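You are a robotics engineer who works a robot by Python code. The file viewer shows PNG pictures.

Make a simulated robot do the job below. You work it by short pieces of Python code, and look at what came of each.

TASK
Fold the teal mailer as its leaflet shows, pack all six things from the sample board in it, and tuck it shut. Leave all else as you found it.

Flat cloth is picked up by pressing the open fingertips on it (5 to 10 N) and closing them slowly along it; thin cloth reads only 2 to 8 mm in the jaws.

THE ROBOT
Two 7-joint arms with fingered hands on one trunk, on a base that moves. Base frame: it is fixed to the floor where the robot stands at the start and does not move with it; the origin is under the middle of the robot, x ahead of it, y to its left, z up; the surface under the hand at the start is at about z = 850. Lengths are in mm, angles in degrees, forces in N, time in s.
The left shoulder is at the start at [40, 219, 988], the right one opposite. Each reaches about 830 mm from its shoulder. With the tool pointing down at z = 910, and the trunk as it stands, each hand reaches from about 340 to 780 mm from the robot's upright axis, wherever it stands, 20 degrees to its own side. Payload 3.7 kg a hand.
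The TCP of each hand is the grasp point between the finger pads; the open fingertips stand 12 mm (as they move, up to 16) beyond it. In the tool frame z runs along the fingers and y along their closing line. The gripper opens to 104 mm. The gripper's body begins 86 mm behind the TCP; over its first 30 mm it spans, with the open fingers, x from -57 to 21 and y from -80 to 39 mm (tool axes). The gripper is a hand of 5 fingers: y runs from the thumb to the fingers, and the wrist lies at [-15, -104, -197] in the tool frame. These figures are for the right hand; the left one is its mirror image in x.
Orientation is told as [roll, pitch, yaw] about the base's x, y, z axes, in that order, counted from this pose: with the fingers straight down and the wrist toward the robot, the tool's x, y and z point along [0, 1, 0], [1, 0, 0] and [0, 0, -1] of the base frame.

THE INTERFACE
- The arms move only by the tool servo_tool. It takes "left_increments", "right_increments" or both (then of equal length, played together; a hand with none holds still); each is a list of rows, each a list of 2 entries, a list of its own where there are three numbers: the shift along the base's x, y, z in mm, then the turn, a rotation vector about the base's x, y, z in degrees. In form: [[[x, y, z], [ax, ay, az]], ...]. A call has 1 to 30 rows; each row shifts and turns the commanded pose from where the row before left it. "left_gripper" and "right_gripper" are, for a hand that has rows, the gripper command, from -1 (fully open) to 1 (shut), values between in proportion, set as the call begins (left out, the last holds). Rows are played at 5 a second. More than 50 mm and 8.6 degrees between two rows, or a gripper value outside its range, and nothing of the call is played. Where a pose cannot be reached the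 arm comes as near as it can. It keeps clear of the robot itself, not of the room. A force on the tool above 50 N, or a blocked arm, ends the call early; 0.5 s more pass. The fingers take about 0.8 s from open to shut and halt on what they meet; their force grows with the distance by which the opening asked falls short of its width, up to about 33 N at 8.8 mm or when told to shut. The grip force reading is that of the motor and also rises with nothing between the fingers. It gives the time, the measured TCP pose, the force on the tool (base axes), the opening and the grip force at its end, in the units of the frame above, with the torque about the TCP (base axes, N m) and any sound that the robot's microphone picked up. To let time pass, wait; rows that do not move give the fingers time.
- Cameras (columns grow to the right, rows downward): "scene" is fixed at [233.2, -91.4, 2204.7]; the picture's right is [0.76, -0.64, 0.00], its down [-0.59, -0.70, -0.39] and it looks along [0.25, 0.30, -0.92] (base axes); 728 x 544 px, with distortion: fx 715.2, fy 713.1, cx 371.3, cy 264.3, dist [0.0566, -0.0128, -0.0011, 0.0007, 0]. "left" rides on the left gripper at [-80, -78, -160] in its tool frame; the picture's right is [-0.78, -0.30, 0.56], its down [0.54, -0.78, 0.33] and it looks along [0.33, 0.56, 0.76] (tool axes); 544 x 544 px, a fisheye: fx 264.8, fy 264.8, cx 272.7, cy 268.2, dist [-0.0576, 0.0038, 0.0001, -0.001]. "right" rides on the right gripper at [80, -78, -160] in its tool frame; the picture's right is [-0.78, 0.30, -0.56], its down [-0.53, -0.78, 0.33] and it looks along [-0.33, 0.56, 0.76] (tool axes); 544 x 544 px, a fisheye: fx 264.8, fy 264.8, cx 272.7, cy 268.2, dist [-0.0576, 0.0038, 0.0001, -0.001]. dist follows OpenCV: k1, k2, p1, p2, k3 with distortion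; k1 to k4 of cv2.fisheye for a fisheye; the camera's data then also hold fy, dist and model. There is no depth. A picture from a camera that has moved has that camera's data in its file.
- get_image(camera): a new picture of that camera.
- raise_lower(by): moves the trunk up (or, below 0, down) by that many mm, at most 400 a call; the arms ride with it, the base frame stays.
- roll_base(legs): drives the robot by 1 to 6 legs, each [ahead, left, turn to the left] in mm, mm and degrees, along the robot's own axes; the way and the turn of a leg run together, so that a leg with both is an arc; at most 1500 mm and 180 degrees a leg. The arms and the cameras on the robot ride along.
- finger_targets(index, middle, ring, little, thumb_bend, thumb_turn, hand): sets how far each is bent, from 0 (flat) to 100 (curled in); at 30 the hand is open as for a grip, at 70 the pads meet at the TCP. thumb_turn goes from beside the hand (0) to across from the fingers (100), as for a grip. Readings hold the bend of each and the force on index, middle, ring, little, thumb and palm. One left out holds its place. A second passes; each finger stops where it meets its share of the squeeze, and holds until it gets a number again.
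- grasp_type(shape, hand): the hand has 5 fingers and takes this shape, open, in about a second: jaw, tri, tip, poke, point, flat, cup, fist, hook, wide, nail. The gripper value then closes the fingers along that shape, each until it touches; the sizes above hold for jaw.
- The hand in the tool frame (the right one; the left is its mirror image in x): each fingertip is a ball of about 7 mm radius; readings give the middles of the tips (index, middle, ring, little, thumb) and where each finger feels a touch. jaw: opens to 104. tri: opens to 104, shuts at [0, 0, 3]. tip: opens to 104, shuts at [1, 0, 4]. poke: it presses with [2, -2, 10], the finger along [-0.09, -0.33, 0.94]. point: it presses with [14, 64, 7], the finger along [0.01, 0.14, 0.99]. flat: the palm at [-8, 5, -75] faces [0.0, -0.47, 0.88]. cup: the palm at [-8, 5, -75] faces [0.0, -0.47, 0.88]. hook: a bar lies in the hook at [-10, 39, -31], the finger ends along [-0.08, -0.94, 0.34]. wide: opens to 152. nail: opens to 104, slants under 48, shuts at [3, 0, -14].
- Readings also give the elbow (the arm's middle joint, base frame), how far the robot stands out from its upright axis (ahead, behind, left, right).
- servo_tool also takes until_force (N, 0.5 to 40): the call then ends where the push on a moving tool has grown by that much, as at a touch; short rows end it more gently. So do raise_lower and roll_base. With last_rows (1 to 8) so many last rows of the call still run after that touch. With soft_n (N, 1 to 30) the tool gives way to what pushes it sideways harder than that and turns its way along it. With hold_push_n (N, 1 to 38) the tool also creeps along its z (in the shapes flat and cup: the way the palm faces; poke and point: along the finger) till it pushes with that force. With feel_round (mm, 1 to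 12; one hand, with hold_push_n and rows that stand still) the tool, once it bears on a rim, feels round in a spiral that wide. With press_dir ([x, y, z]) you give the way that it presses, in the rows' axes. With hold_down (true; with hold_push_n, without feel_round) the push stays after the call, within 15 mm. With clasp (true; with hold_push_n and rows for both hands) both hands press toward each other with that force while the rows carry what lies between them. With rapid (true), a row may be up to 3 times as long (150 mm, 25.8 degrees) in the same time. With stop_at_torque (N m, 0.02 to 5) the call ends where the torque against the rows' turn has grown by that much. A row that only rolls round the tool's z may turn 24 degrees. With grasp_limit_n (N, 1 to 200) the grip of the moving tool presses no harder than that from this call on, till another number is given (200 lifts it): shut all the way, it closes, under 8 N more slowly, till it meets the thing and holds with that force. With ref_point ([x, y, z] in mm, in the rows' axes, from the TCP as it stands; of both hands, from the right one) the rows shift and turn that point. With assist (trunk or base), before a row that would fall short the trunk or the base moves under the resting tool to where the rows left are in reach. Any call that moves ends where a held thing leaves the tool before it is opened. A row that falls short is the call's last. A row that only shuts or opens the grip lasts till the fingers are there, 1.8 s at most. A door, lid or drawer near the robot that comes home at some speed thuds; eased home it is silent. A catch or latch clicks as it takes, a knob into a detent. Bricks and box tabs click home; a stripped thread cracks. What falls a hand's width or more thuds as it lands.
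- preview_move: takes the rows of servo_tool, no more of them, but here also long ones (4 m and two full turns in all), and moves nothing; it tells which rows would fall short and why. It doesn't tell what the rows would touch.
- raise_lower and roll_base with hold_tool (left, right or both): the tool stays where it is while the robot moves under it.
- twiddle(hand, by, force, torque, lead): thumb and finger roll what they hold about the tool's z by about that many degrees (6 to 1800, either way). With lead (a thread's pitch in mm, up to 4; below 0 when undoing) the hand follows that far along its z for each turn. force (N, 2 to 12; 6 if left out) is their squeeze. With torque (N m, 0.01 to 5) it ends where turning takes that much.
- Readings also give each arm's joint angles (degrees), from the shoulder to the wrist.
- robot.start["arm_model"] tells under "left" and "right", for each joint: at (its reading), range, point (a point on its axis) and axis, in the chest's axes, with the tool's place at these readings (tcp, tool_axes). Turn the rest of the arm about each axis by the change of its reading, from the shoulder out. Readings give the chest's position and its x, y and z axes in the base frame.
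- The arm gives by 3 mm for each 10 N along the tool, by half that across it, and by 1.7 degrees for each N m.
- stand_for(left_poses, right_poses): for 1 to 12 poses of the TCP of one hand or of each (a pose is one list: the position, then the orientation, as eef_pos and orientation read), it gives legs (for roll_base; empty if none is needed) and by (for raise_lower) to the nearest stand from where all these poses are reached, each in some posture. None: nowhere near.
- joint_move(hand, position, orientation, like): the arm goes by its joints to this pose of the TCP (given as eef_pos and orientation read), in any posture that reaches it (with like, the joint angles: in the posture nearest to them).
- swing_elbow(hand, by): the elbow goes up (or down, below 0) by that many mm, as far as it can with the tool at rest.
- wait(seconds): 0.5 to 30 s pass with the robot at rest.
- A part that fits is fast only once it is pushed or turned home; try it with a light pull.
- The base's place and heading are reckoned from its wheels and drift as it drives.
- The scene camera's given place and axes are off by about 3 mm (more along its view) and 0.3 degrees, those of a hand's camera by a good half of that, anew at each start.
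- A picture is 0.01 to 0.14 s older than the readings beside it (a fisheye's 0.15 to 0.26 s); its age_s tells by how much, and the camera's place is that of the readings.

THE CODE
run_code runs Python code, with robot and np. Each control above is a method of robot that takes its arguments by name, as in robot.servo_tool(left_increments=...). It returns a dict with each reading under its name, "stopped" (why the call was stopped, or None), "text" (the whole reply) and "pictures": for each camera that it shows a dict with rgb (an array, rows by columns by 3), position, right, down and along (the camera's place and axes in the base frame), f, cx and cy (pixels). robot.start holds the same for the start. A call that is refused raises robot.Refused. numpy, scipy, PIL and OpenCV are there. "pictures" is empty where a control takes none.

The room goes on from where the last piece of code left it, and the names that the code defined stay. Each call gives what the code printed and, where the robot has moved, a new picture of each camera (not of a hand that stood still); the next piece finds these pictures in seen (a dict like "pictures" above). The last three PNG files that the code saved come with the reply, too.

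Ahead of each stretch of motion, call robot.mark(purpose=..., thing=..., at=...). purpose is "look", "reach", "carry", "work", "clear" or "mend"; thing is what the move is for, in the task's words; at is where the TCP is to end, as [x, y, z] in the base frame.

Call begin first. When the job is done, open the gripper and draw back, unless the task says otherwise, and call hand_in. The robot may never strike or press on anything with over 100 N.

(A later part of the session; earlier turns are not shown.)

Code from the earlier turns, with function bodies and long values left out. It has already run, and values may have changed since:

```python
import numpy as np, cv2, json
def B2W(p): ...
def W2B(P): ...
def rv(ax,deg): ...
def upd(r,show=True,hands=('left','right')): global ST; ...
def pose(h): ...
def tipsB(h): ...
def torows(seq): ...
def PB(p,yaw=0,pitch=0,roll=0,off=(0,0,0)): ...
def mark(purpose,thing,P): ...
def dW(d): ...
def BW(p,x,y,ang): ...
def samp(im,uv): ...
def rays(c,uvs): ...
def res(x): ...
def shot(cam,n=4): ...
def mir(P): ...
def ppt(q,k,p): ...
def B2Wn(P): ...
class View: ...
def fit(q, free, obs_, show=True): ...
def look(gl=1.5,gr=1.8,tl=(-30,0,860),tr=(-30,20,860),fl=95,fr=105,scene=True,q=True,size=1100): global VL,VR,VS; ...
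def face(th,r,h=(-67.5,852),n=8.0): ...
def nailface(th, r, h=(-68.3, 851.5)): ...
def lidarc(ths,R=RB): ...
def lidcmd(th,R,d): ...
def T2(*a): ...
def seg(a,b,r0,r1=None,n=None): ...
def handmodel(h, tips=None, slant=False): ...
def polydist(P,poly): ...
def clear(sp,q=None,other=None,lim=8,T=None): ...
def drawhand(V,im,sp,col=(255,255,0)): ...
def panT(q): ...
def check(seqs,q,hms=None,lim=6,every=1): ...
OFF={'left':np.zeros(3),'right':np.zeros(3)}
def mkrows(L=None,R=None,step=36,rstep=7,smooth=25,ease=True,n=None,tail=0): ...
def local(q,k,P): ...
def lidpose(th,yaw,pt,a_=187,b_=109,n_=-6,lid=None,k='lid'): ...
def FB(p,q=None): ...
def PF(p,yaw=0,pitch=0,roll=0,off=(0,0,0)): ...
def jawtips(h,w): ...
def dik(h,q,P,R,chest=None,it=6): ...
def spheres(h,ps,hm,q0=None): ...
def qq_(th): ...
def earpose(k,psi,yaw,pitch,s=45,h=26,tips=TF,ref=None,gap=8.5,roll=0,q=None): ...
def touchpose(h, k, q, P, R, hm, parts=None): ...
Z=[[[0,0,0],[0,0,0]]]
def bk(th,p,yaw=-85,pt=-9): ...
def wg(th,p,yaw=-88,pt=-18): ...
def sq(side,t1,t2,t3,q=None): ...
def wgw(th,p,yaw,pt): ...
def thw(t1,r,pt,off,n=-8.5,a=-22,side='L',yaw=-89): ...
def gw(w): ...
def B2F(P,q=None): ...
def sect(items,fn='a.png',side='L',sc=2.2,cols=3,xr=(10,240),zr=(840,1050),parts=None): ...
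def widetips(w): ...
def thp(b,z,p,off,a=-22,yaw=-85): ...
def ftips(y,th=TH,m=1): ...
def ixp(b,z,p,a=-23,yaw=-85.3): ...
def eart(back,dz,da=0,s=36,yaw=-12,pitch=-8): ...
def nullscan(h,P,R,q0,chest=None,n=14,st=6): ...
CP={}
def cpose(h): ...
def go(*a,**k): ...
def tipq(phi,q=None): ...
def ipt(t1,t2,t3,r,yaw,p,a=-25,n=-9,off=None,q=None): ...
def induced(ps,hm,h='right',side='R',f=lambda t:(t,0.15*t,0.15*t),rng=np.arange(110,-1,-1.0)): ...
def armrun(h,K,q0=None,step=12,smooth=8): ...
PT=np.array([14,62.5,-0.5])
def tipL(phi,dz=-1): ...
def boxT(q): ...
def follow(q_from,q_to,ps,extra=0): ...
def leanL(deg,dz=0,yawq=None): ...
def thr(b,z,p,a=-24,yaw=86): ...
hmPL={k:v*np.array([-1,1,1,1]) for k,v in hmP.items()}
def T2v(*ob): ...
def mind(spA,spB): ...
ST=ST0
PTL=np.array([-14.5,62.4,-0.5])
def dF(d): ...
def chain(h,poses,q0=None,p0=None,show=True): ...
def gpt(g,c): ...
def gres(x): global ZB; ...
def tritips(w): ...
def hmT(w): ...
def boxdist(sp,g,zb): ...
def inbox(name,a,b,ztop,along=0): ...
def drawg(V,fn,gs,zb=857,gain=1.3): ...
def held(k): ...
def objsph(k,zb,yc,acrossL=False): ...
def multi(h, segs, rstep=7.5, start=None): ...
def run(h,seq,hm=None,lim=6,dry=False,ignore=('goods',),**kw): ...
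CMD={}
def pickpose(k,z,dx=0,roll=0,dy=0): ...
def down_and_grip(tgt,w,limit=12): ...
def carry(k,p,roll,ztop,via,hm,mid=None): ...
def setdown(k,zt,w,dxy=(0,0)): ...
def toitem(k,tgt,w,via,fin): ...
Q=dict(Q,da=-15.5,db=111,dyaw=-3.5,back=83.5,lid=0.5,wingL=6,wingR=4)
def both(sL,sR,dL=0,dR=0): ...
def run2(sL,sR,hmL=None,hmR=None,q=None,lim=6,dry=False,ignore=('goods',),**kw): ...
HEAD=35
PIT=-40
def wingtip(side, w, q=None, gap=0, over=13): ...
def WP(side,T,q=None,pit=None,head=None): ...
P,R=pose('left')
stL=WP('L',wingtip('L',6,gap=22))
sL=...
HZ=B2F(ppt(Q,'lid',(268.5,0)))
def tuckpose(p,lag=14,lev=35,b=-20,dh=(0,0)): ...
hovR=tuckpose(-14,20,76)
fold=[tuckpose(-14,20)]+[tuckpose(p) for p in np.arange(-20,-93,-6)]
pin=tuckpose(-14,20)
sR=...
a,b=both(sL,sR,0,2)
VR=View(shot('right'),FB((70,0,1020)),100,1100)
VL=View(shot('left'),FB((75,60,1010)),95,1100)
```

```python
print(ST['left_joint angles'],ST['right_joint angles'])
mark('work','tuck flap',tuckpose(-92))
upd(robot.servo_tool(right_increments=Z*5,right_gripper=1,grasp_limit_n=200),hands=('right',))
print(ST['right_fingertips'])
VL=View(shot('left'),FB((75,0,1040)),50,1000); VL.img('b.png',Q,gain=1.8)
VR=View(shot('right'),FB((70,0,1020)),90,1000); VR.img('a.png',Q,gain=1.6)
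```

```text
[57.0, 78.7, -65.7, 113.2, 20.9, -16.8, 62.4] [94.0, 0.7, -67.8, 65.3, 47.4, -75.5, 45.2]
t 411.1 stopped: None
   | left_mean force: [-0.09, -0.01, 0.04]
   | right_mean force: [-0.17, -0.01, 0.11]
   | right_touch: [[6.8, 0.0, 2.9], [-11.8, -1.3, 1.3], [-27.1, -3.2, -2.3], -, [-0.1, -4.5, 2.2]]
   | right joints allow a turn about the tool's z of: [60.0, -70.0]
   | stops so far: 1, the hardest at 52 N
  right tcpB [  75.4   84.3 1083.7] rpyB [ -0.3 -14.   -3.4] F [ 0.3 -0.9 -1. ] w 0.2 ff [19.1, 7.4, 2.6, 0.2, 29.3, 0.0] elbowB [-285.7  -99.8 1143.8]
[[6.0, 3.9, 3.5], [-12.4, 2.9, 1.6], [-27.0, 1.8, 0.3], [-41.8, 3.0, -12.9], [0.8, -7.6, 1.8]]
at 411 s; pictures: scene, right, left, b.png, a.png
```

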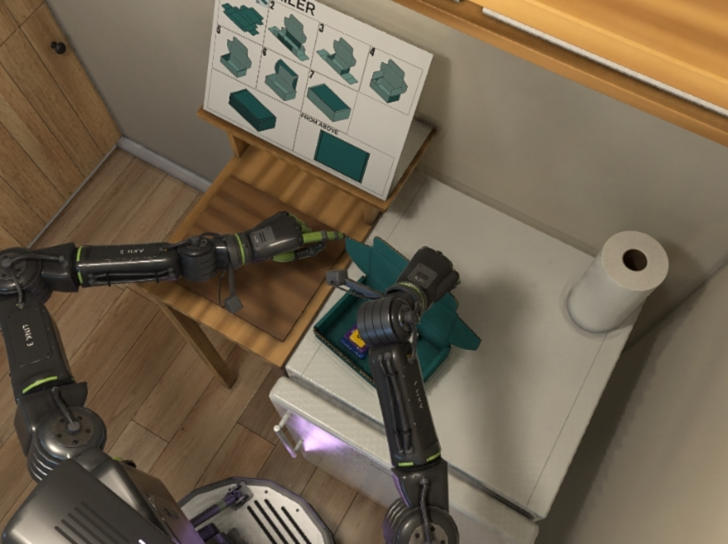

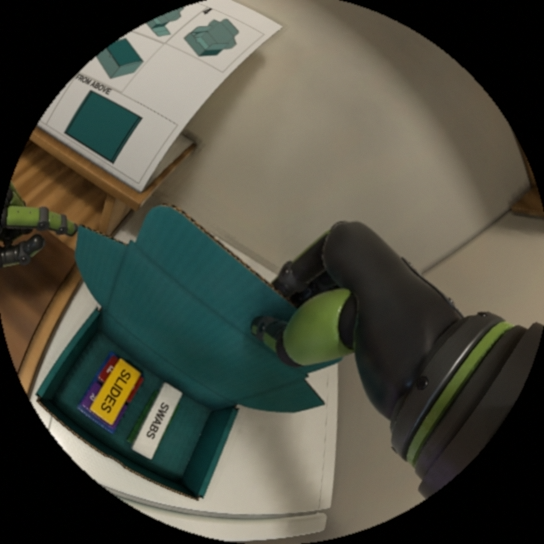

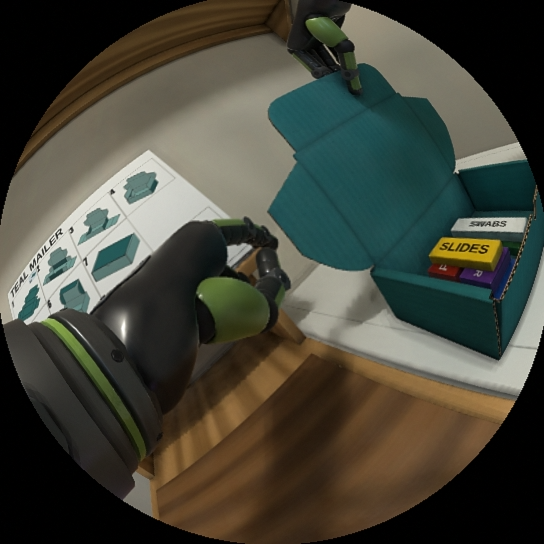

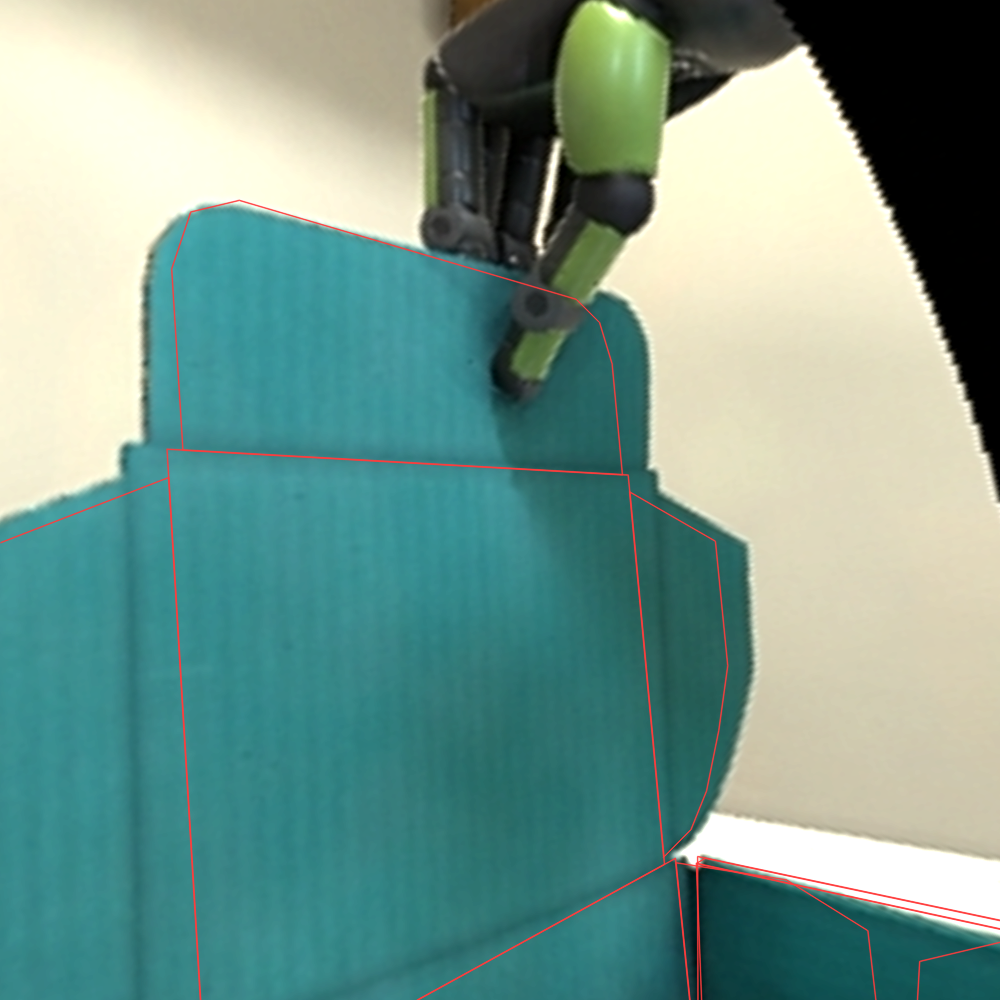

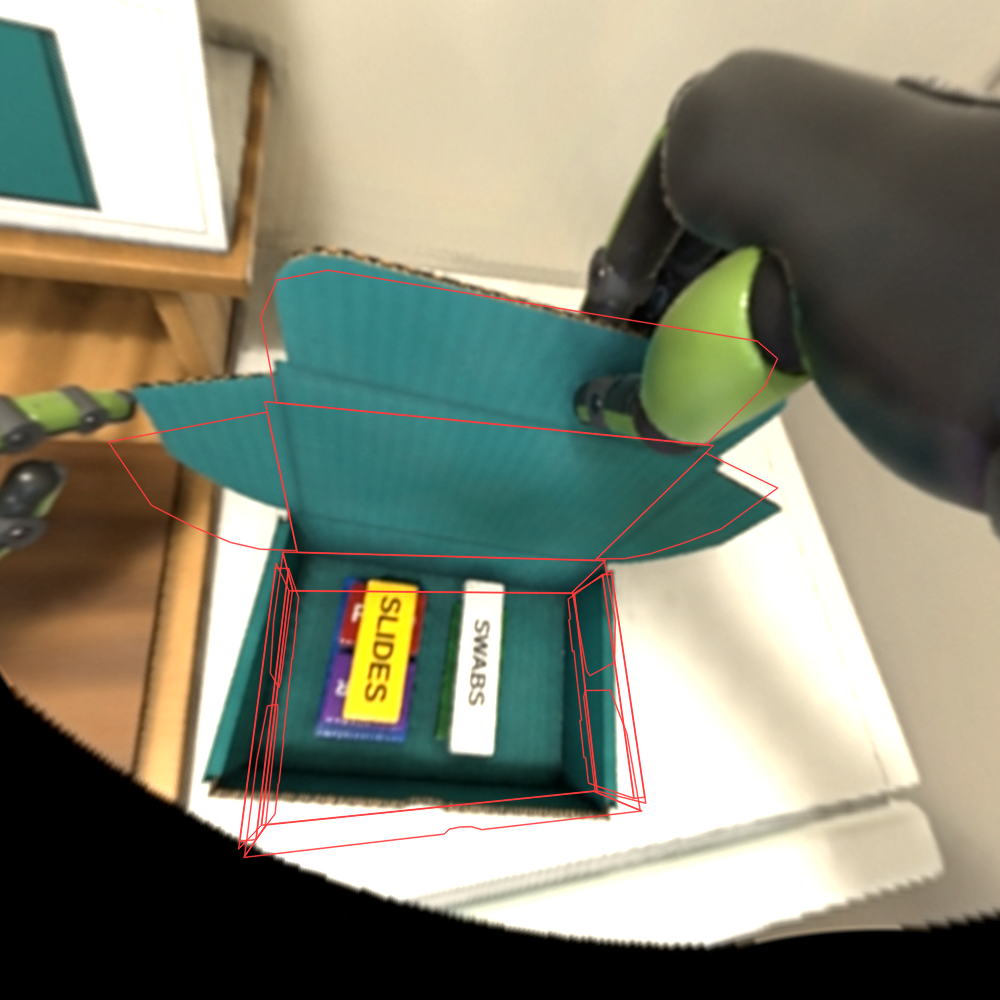

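```python
VL2=View(VL.c,FB((40,60,980)),95,1100); VL2.img('b.png',None,gain=1.7); VR.img('a.png',None,gain=1.6)
```

```text
at 411 s; pictures: b.png, a.png
```

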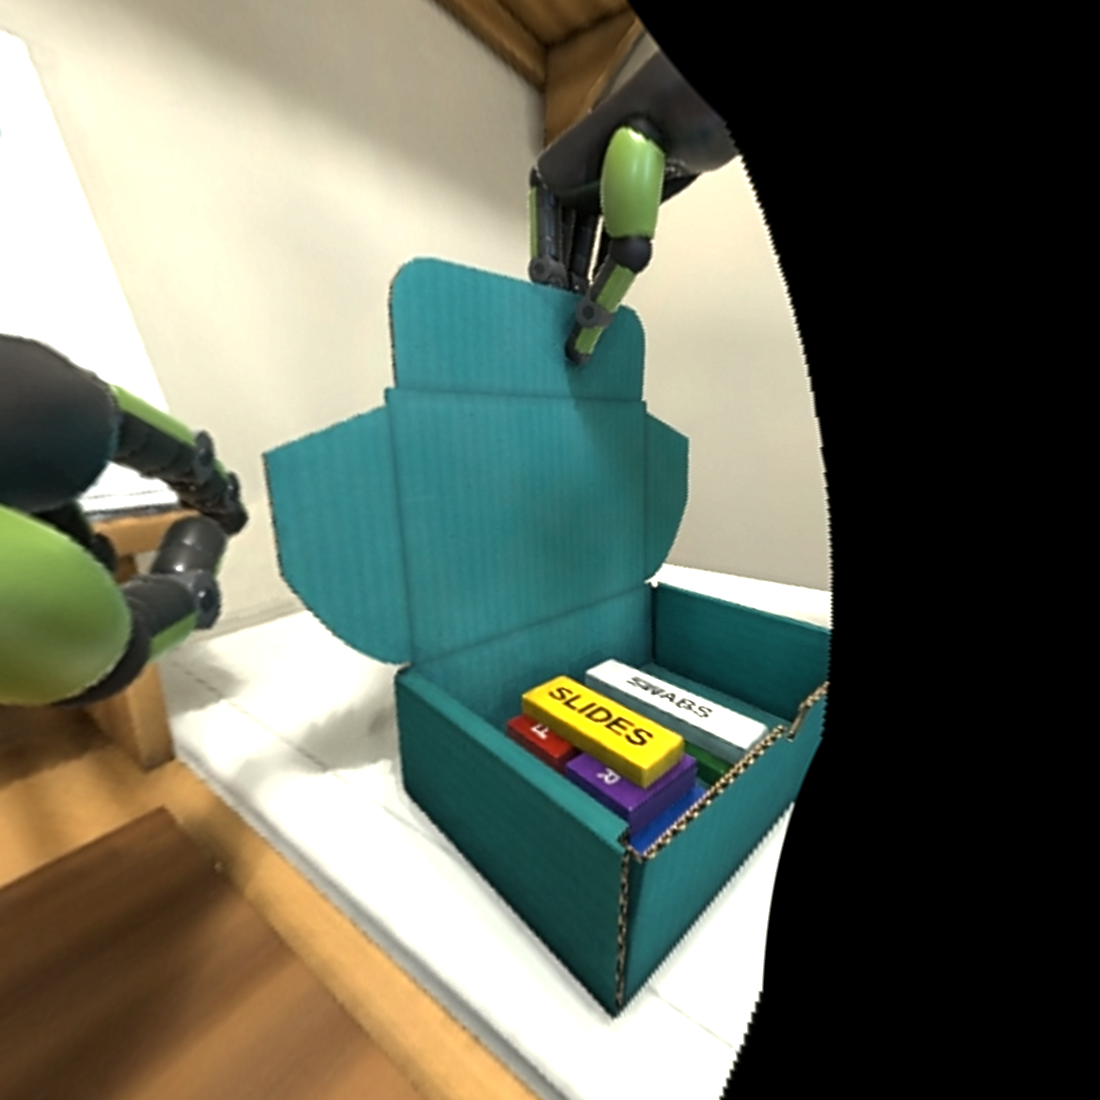

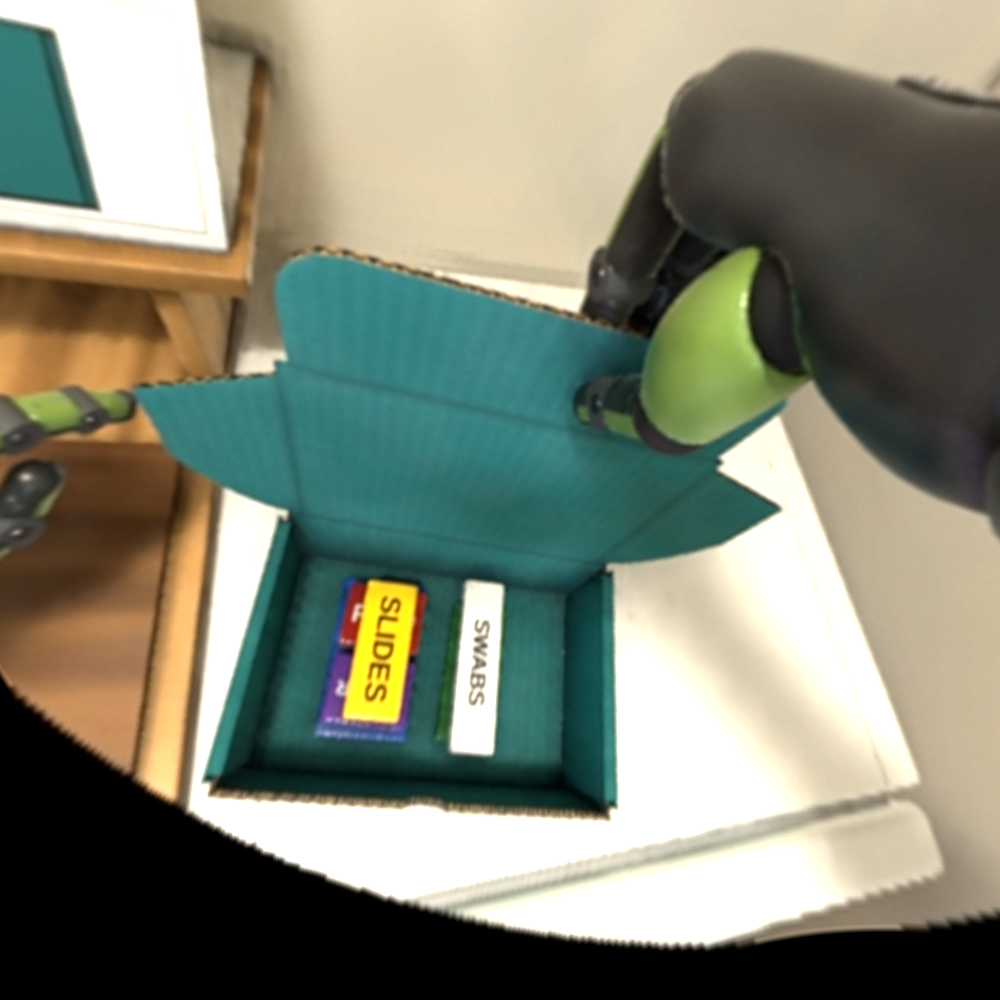

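```python
obs=[(VL2,(640,853),'front',(-133.3,104)),(VL2,(617,1015),'floor',(-70,107.5,-1.5)),(VL2,(402,787),'floor',(70,107.5,-1.5)),(VL2,(386,389),'lid',(268.5,96)),(VL2,(645,402),'lid',(268.5,-96)),(VL2,(264,455),'wingL',(243.5,152.5)),(VL2,(688,440),'wingR',(243.5,-152.5)),(VL2,(412,667),'back',(133.5,96)),(VL2,(420,258),'tuck',(328,72)),
(VR,(212,792),'front',(-133.3,104)),(VR,(608,815),'front',(-133.3,-104)),(VR,(277,361),'lid',(268.5,96)),(VR,(135,387),'wingL',(243.5,152.5)),(VR,(780,509),'wingR',(243.5,-152.5)),(VR,(720,461),'lid',(268.5,-96)),(VR,(320,249),'tuck',(328,72))]
Q=fit(Q,['da','db','dyaw','front','back','lid','wingL','wingR','tuck'],obs)
print(fit(Q,['da','db','dyaw','front','back','lid','wingL','wingR','tuck','dz','pitch','roll'],obs,False))
HZ=B2F(ppt(Q,'lid',(268.5,0))); print(HZ,'tcp',B2F(W2B(pose('right')[0])),local(Q,'tuck',W2B(pose('right')[0])))
print('Ltip',local(Q,'wingL',tipsB('left')[0]))
```

```text
{'da': np.float64(0.0), 'db': np.float64(120.6), 'dyaw': np.float64(-11.1), 'front': np.float64(84.8), 'back': np.float64(83.7), 'lid': np.float64(4.4), 'wingL': np.float64(7.5), 'wingR': np.float64(2.9), 'tuck': np.float64(3.2)} res [ 0.2 -0.8 -1.3  0.5  1.8  1.4  0.   0.7 -1.4  0.7 -1.8 -0.7 -1.5 -1.2 -1.1 -0.2  1.3 -2.4 -1.4 -0.7 -0.3 -0.1 -1.8 -0.  -2.3 -1.6  0.7  0.5 -1.2 -0.9  4.
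  2.8]
{'floor': 0.0, 'front': np.float64(84.52583136550761), 'back': np.float64(83.80843999849078), 'lid': np.float64(4.244308826815494), 'tuck': np.float64(2.871988676929369), 'efL': 90, 'ebL': 90, 'sideL': 90, 'ridgeL': 90, 'inL': 90, 'wingL': np.float64(7.338173616438215), 'efR': 92, 'ebR': 89, 'sideR': 90, 'ridgeR': 90, 'inR': 90, 'wingR': np.float64(2.9342410765448315), 'da': np.float64(0.509597027935237), 'db': np.float64(119.19774460955925), 'dyaw': np.float64(-11.297507463644129), 'dz': np.float64(-0.3516268269261419), 'pitch': np.float64(-0.19934524609095186), 'roll': np.float64(-0.48963799733234803)}
[  80.5   -0.  1050.5] tcp [  81.   -21.1 1083.7] [301.6 -21.1  -1.2]
Ltip [217.7 167.7  -3.7]
at 411 s; pictures: none, as the robot has not moved
```

```python
P0,Rh0=pose('right'); H0=ppt(Q,'lid',(268.5,-21.1)); axB=rv([0,0,1],Q['dyaw'])@np.array([0,1.,0]); axW=np.array(dW(axB)); fwd=rv([0,0,1],Q['dyaw'])@np.array([1.,0,0])
r0=W2B(P0)-H0; print(r0)
def foldpose(dt,dp,back=0,down=0):
    return (B2W(H0+rv(axB,-dt+1e-9)@r0+fwd*back-[0,0,down]),rv(axW,-dp+1e-9)@Rh0)
FS=[(0,0,0,0),(3,3,0,1.2),(9,8,0,1.8),(17,14,1,2),(26,20,2,2),(35,27,3,2),(44,34,4,2),(52,40,4.5,1.5),(56,43,5,1.5)]
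FS2=[(56,43,5,1.5),(60,46,5,1.5),(68,53,6,1),(77,60,7,1),(86,67,8,0),(94,73,9,0),(100,77,10,0),(102,78,10,0)]
hmJ=handmodel('right')
for f in FS[-1:]+FS2[-3:]:
    q=dict(Q,tuck=Q['tuck']+f[0]+f[2]/2.36,lid=Q['lid']-f[2]/2.36); print(f,[x for x in clear(spheres('right',foldpose(*f),hmJ),q,spheres('left',pose('left'),hmPL),20).split() if 'tuck' not in x])
print(robot.preview_move(right_increments=torows([foldpose(*f) for f in FS+FS2[1:]]))['text'].split('\n')[0])
upd(robot.servo_tool(right_increments=torows([foldpose(*f) for f in FS])),hands=('right',))
q=dict(Q,tuck=Q['tuck']+56+2,lid=Q['lid']-2)
VL2=View(shot('left'),FB((40,60,980)),95,1100); VL2.img('b.png',q,gain=1.7)
```

```text
[ 0.5 -0.  33.2]
(56, 43, 5, 1.5) []
(94, 73, 9, 0) ['wrist/fridge:59']
(100, 77, 10, 0) ['wrist/fridge:40', 'wrist/door:43', 'wrist/front:13']
(102, 78, 10, 0) ['wrist/fridge:35', 'wrist/door:38', 'wrist/front:10', 'cam/front:19']
every row is in reach
t 413.2 stopped: None
   | right_touch: [[5.2, 1.4, 4.2], [-12.0, -0.4, 1.1], [-27.8, -2.7, -0.5], [-41.7, -2.2, -13.8], [-0.3, -2.8, 2.6]]
   | right joints allow a turn about the tool's z of: [90.0, -160.0]
   | stops so far: 1, the hardest at 52 N
  right tcpB [  52.9   90.9 1072.8] rpyB [ -9.4 -56.8   2.5] F [-1.3 -1.6  7.6] w 0.2 ff [22.7, 8.2, 3.0, 1.1, 30.2, 0.0] elbowB [-311.2 -155.3 1062.3]
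at 413 s; pictures: scene, right, b.png
```

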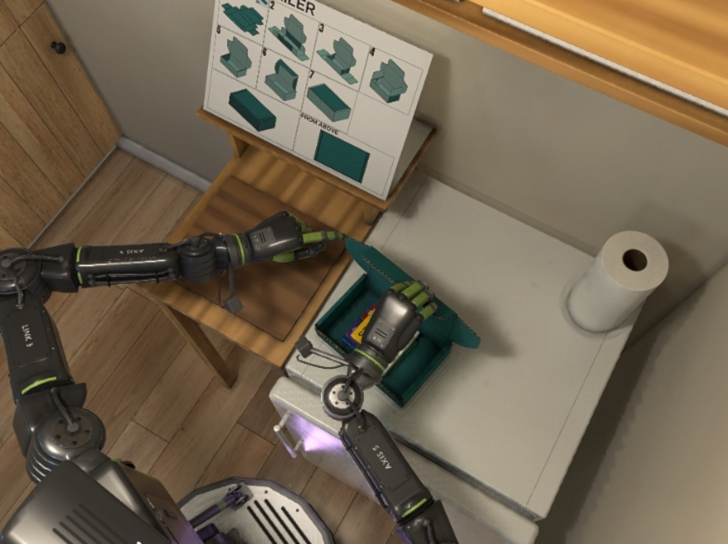

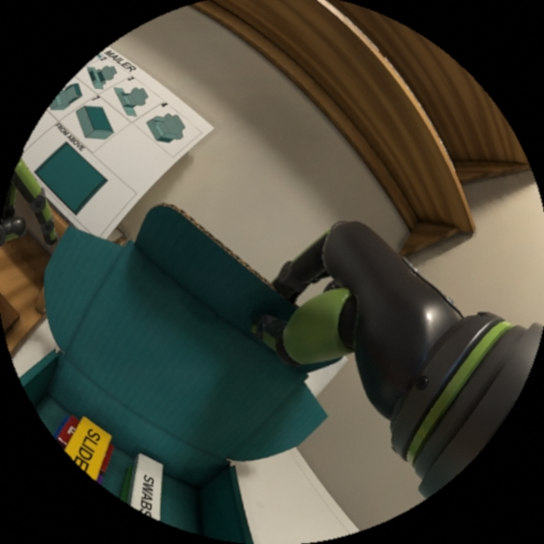

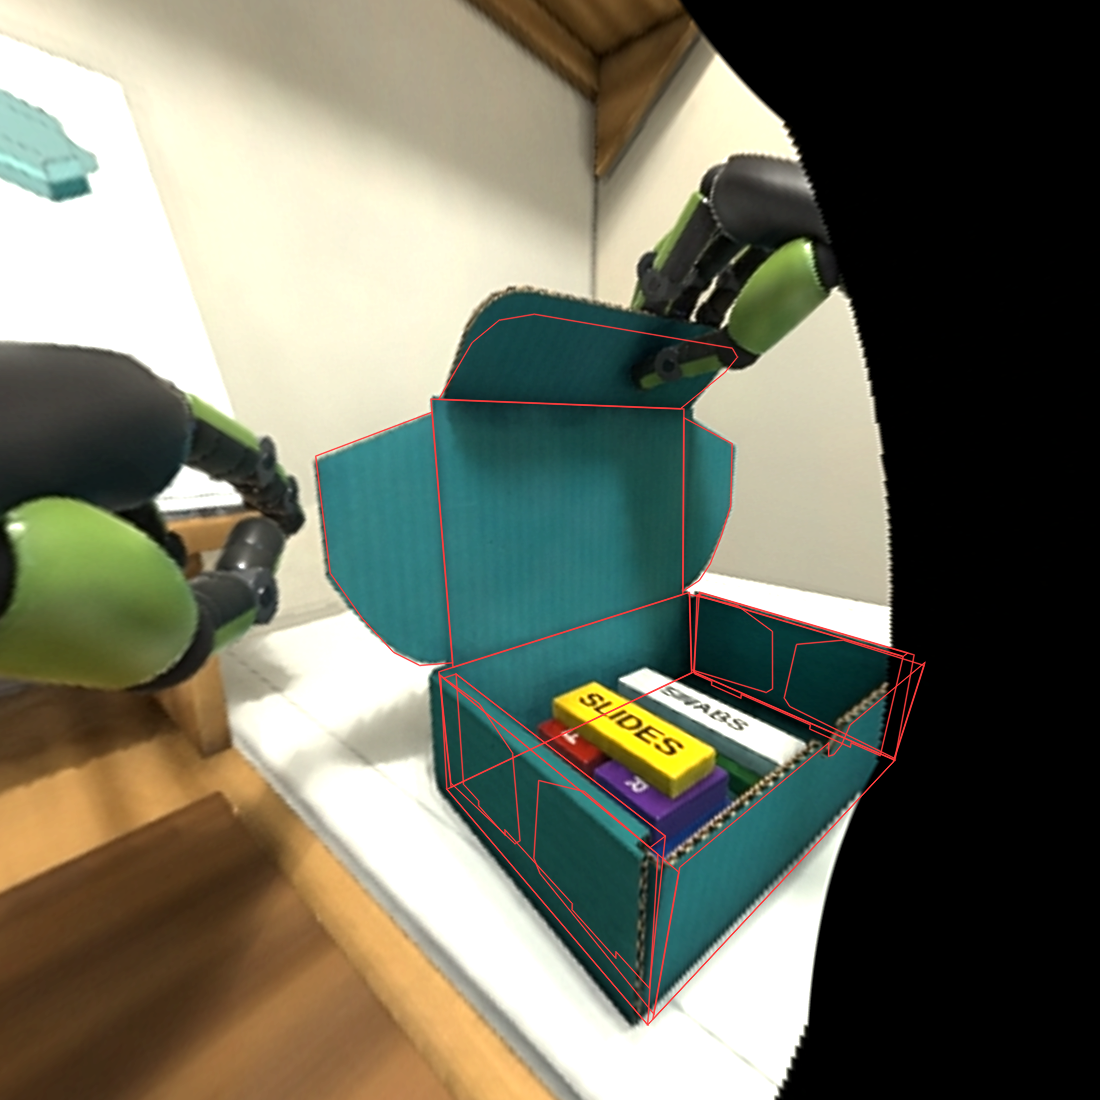

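```python
FS2=[(56,43,5,1.5),(59,47,5,1),(66,54,6,0.5),(75,61,7,0),(85,68,8,0),(94,73,9,0),(100,77,10,0),(103,78,10,0)]
upd(robot.servo_tool(right_increments=torows([foldpose(*f) for f in FS2])+Z*3,right_gripper=1,grasp_limit_n=14),hands=('right',))
print(ST['right_joint angles'])
VL2=View(shot('left'),FB((40,60,980)),95,1100); VL2.img('b.png',None,gain=1.7)
VR=View(shot('right'),FB((70,0,1010)),105,1100); VR.img('a.png',None,gain=1.8)
```

```text
t 415.4 stopped: None
   | left_mean force: [0.24, -0.2, -0.14]
   | right_mean force: [-0.43, -0.99, 7.66]
   | right_touch: [[7.2, 1.2, 5.1], [-9.6, -1.7, 2.4], [-27.6, -4.4, 0.9], -, [-0.9, -4.3, 2.0]]
   | right joints allow a turn about the tool's z of: [100.0, -140.0]
   | stops so far: 1, the hardest at 52 N
  right tcpB [  52.5   90.7 1048.2] rpyB [-108.2  -82.3   99.1] F [-0.6 -1.   6.7] w 0.2 ff [11.5, 5.4, 0.6, 0.0, 10.2, 0.0] elbowB [-320.7 -135.1  999.1]
[68.7, 9.1, -94.5, 81.5, -66.3, -73.5, 109.6]
at 415 s; pictures: scene, right, b.png, a.png
```

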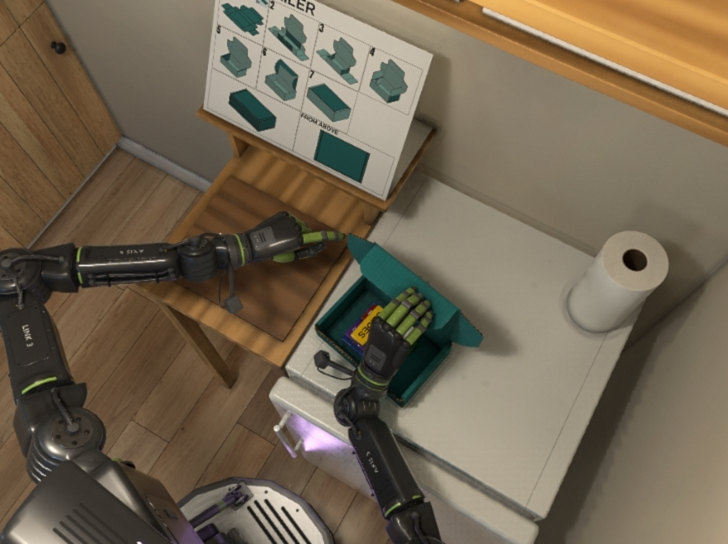

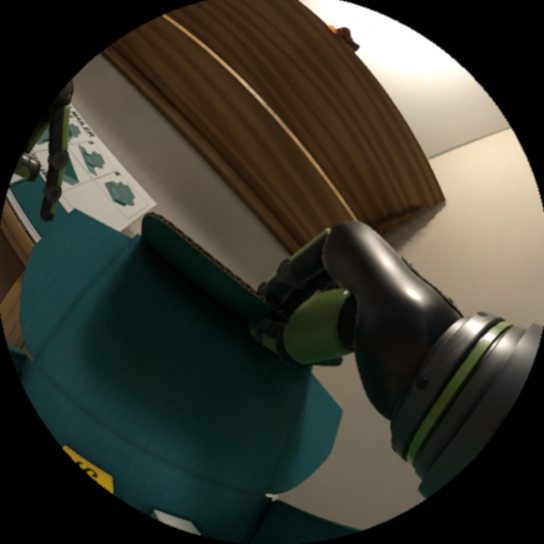

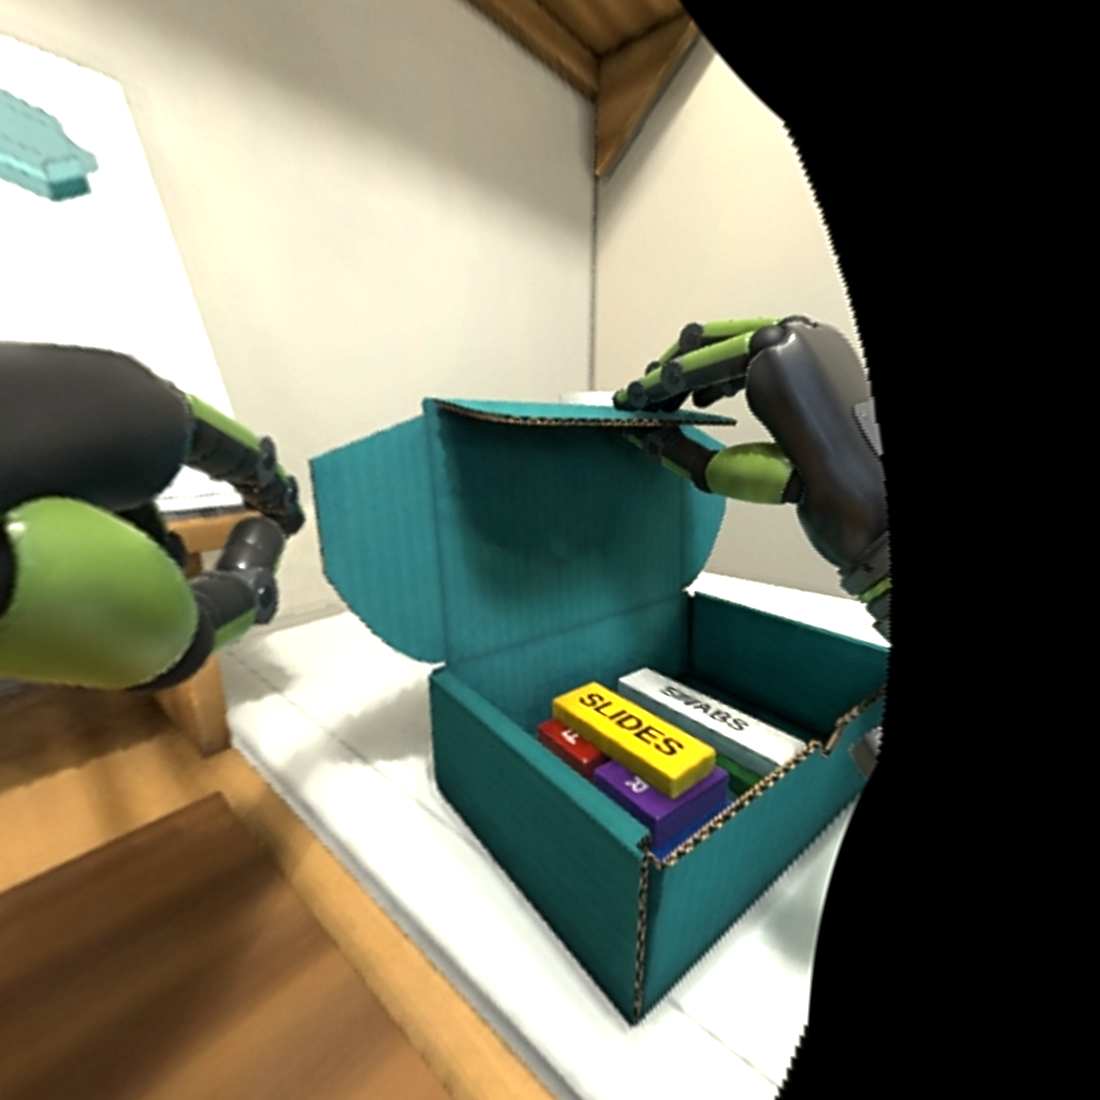

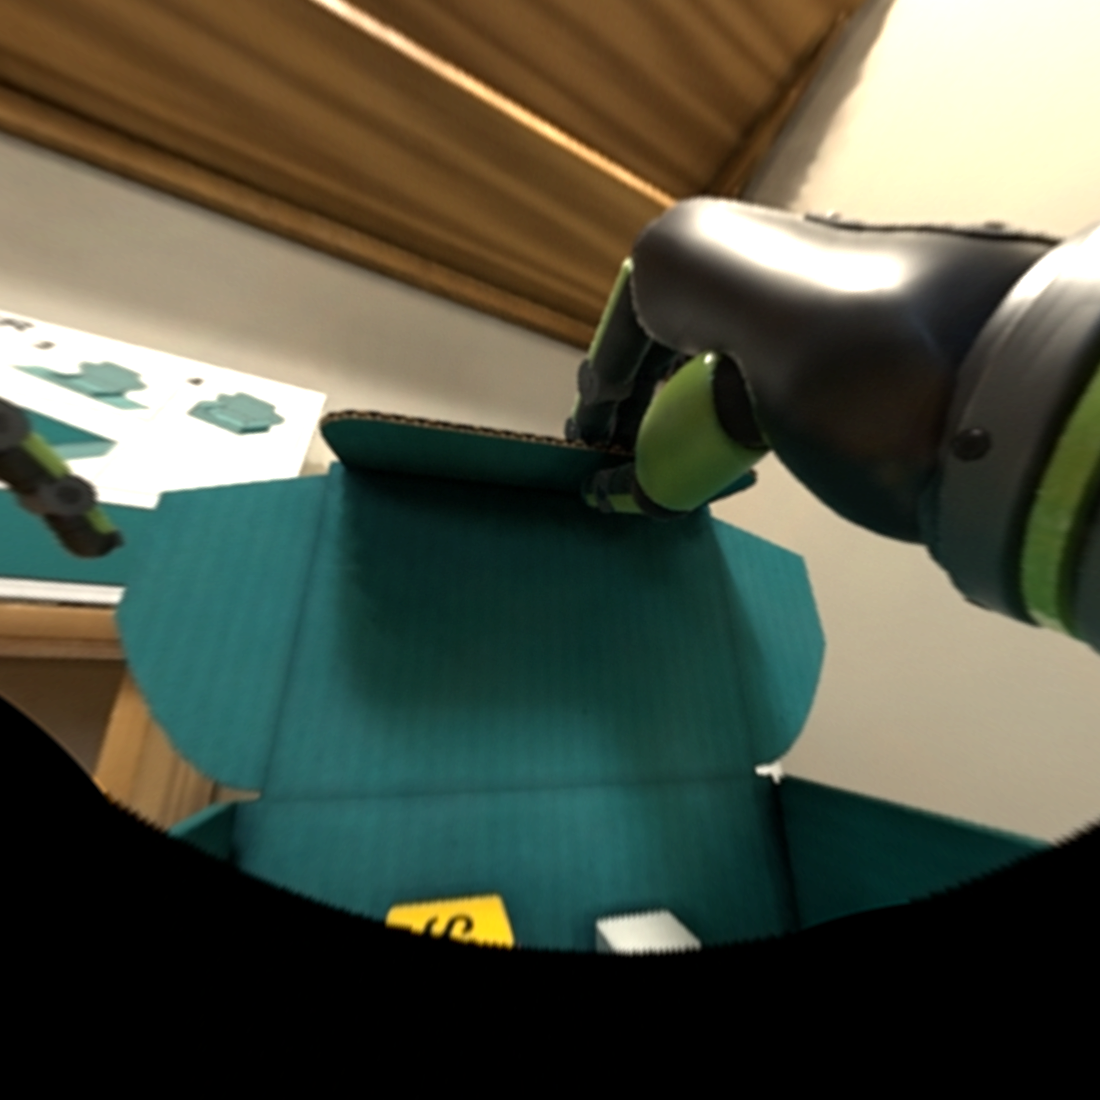

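```python
obs=[(VL2,(664,860),'front',(-133.3,104)),(VL2,(636,1023),'floor',(-70,107.5,-1.5)),(VL2,(436,785),'floor',(70,107.5,-1.5)),(VL2,(425,399),'lid',(268.5,96)),(VL2,(310,461),'wingL',(243.5,152.5)),(VL2,(325,575),'wingL',(195,152.5)),(VL2,(445,665),'back',(133.5,96)),(VL2,(690,592),'back',(133.5,-100)),(VL2,(522,423),'tuck',(328,72)),(VL2,(818,750),'front',(-123,0)),
(VR,(160,493),'wingL',(243.5,152.5)),(VR,(116,618),'wingL',(195,152.5)),(VR,(803,557),'wingR',(243.5,-152.5)),(VR,(826,640),'wingR',(195,-152.5)),(VR,(262,797),'back',(133.5,96)),(VR,(757,772),'back',(133.5,-96)),(VR,(330,463),'lid',(268.5,96)),(VR,(350,412),'tuck',(328,72))]
Q=fit(dict(Q,tuck=100),['da','db','dyaw','front','back','lid','wingL','wingR','tuck'],obs)
print('Ltip',local(Q,'wingL',tipsB('left')[0]),ST['left_fingertips'][0],'Rtcp',local(Q,'tuck',W2B(pose('right')[0])))
VL2.img('b.png',Q,gain=1.7)
HEAD=27.4
for w in (7,30,55,60,80,100): print(w,local(dict(Q,wingL=w),'wingL',wingtip('L',w)))
```

```text
{'da': np.float64(3.8), 'db': np.float64(122.3), 'dyaw': np.float64(-11.6), 'front': np.float64(85.1), 'back': np.float64(85.5), 'lid': np.float64(-1.1), 'wingL': np.float64(5.5), 'wingR': np.float64(-0.1), 'tuck': np.float64(105.9)} res [-1.3  1.7 -1.4  2.3  1.1  1.  -1.1  1.  -3.1 -1.  -2.9 -1.   1.3 -0.1 -2.   2.   4.5 -4.1  1.3  0.5  0.5  0.1  0.7 -2.5 -0.1 -2.5 -0.3 -0.9 -2.3  1.6 -1.4
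  1.7  0.2  0.8  3.7  4.5]
Ltip [216.7 166.5   7.4] [-14.3, 61.0, -0.3] Rtcp [301.4 -21.1  -4. ]
7 [223.8 151.6 -17.8]
30 [223.8 145.3 -16.2]
55 [223.8 139.8 -11.8]
60 [223.8 139.  -10.6]
80 [223.8 139.5  -8.5]
100 [223.8 139.5  -8.5]
at 415 s; pictures: b.png
```

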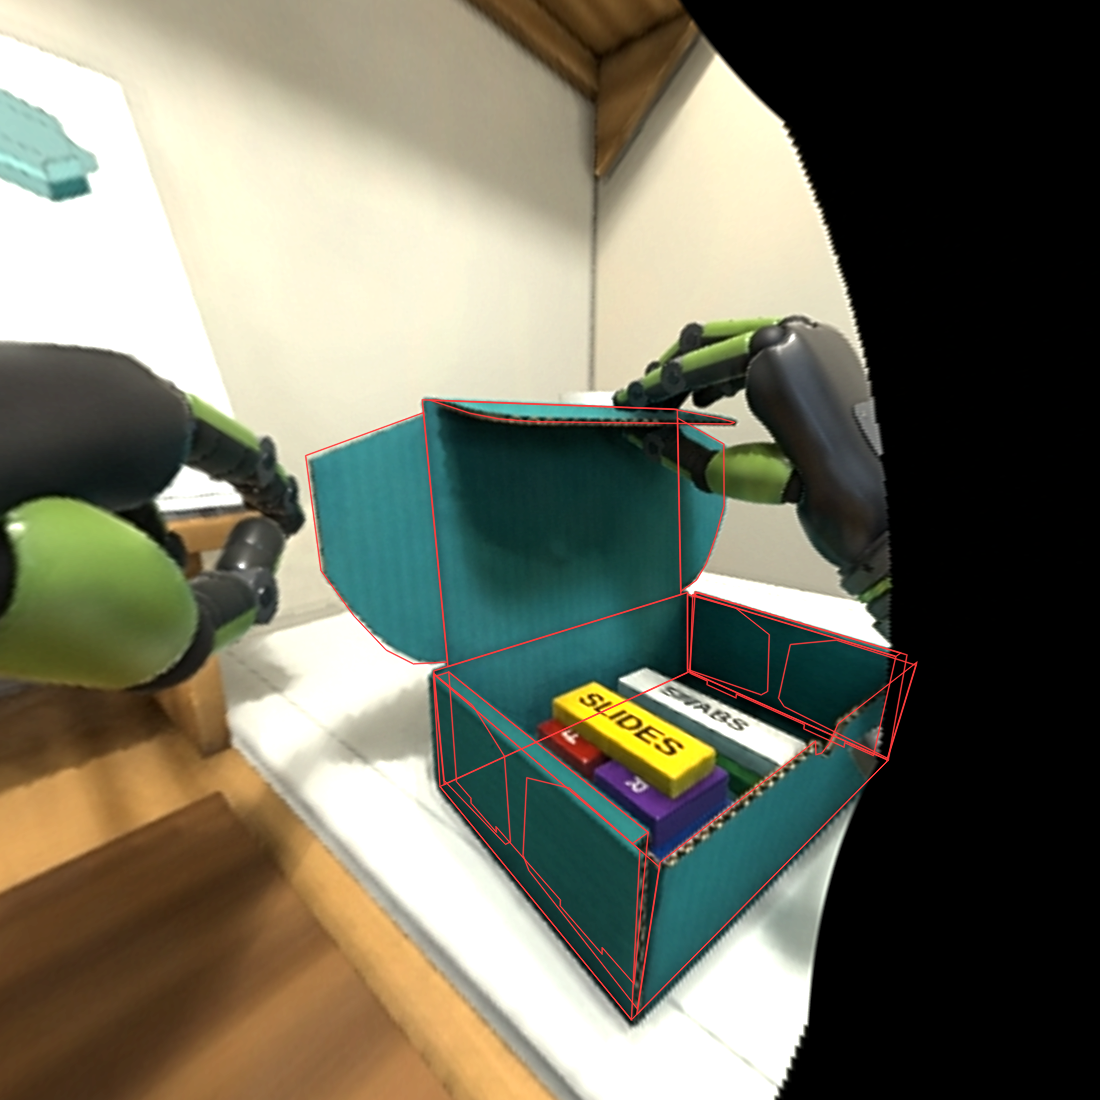

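```python
def wingtip(side,w,q=None,gap=0,over=16,head=None):
    q=dict(q or Q); sg=1 if side=='L' else -1; k='wing'+side; q[k]=w; R,t=panT(q)[k]
    h0=np.radians(-sg*(head or HEAD)+q['dyaw']); hh=np.array([np.cos(h0),np.sin(h0),0]); n=np.array([np.cos(h0-sg*np.pi/2),np.sin(h0-sg*np.pi/2),0])
    E=ppt(q,k,(236,152.5*sg,-1.5)); Te=E-n*(8+gap)+hh*over+np.array([0,0,-over*0.9]); l=R.T@(Te-t)
    if w<90-(head or HEAD) and l[2]<-8.5-gap: return Te
    return ppt(q,k,(l[0],(152.5-over)*sg,-8.5-gap))
RL=pose('left')[1]; PTL=np.array([-14.3,61.5,-0.3])
def LP(T,R=None): R=RL if R is None else R; return (B2W(T)-R@PTL,R)
K=[LP(wingtip('L',5,gap=9)),LP(wingtip('L',8))]+[LP(wingtip('L',w)) for w in (18,30,42,54,66,78,90,100)]
seq=multi('left',[(K[:1],14,1),(K[1:],11,2)])
hmPL=handmodel('left')
for w in (30,66,100): print(w,clear(spheres('left',LP(wingtip('L',w)),hmPL),dict(Q,wingL=w),spheres('right',pose('right'),handmodel('right')),12))
mark('work','left lid wing',K[-1])
run('left',seq,hmPL,lim=4,ignore=('goods','wingL','lid'))
print(ST['right_force'],ST['left_joint angles'])
VL2=View(shot('left'),FB((50,70,990)),95,1100); VL2.img('b.png',dict(Q,wingL=100),gain=1.9)
VR=View(shot('right'),FB((70,40,1000)),90,1100); VR.img('a.png',dict(Q,wingL=100),gain=2.0)
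```

```text
30 index/wingL:0 indextip/wingL:8
66 index/wingL:-1 indextip/wingL:0
100 index/tuck:11 index/wingL:2 indextip/wingL:0
14 rows every row is in reach
t 418.7 stopped: None
   | left_touch: [[-17.5, 67.5, 5.1], -, -, -, -]
   | right_touch: [[8.0, 0.0, 5.5], [-9.1, -2.8, 3.8], [-27.2, -4.9, 1.2], -, [0.6, -5.1, 2.2]]
   | left joints allow a turn about the tool's z of: [20.0, -130.0]
   | stops so far: 1, the hardest at 52 N
  left tcpB [ 37.2 253.7 972.9] rpyB [ -0.3 -39.8 -37.9] F [0.8 2.3 0.4] w 96.0 ff [2.4, 0.0, 0.0, 0.0, 0.0, 0.1] elbowB [-250.5  656.1 1057.4]
[-0.5, -3.6, 6.6] [54.9, 72.7, -61.6, 122.8, 15.4, -32.1, 66.7]
at 419 s; pictures: scene, left, b.png, a.png
```

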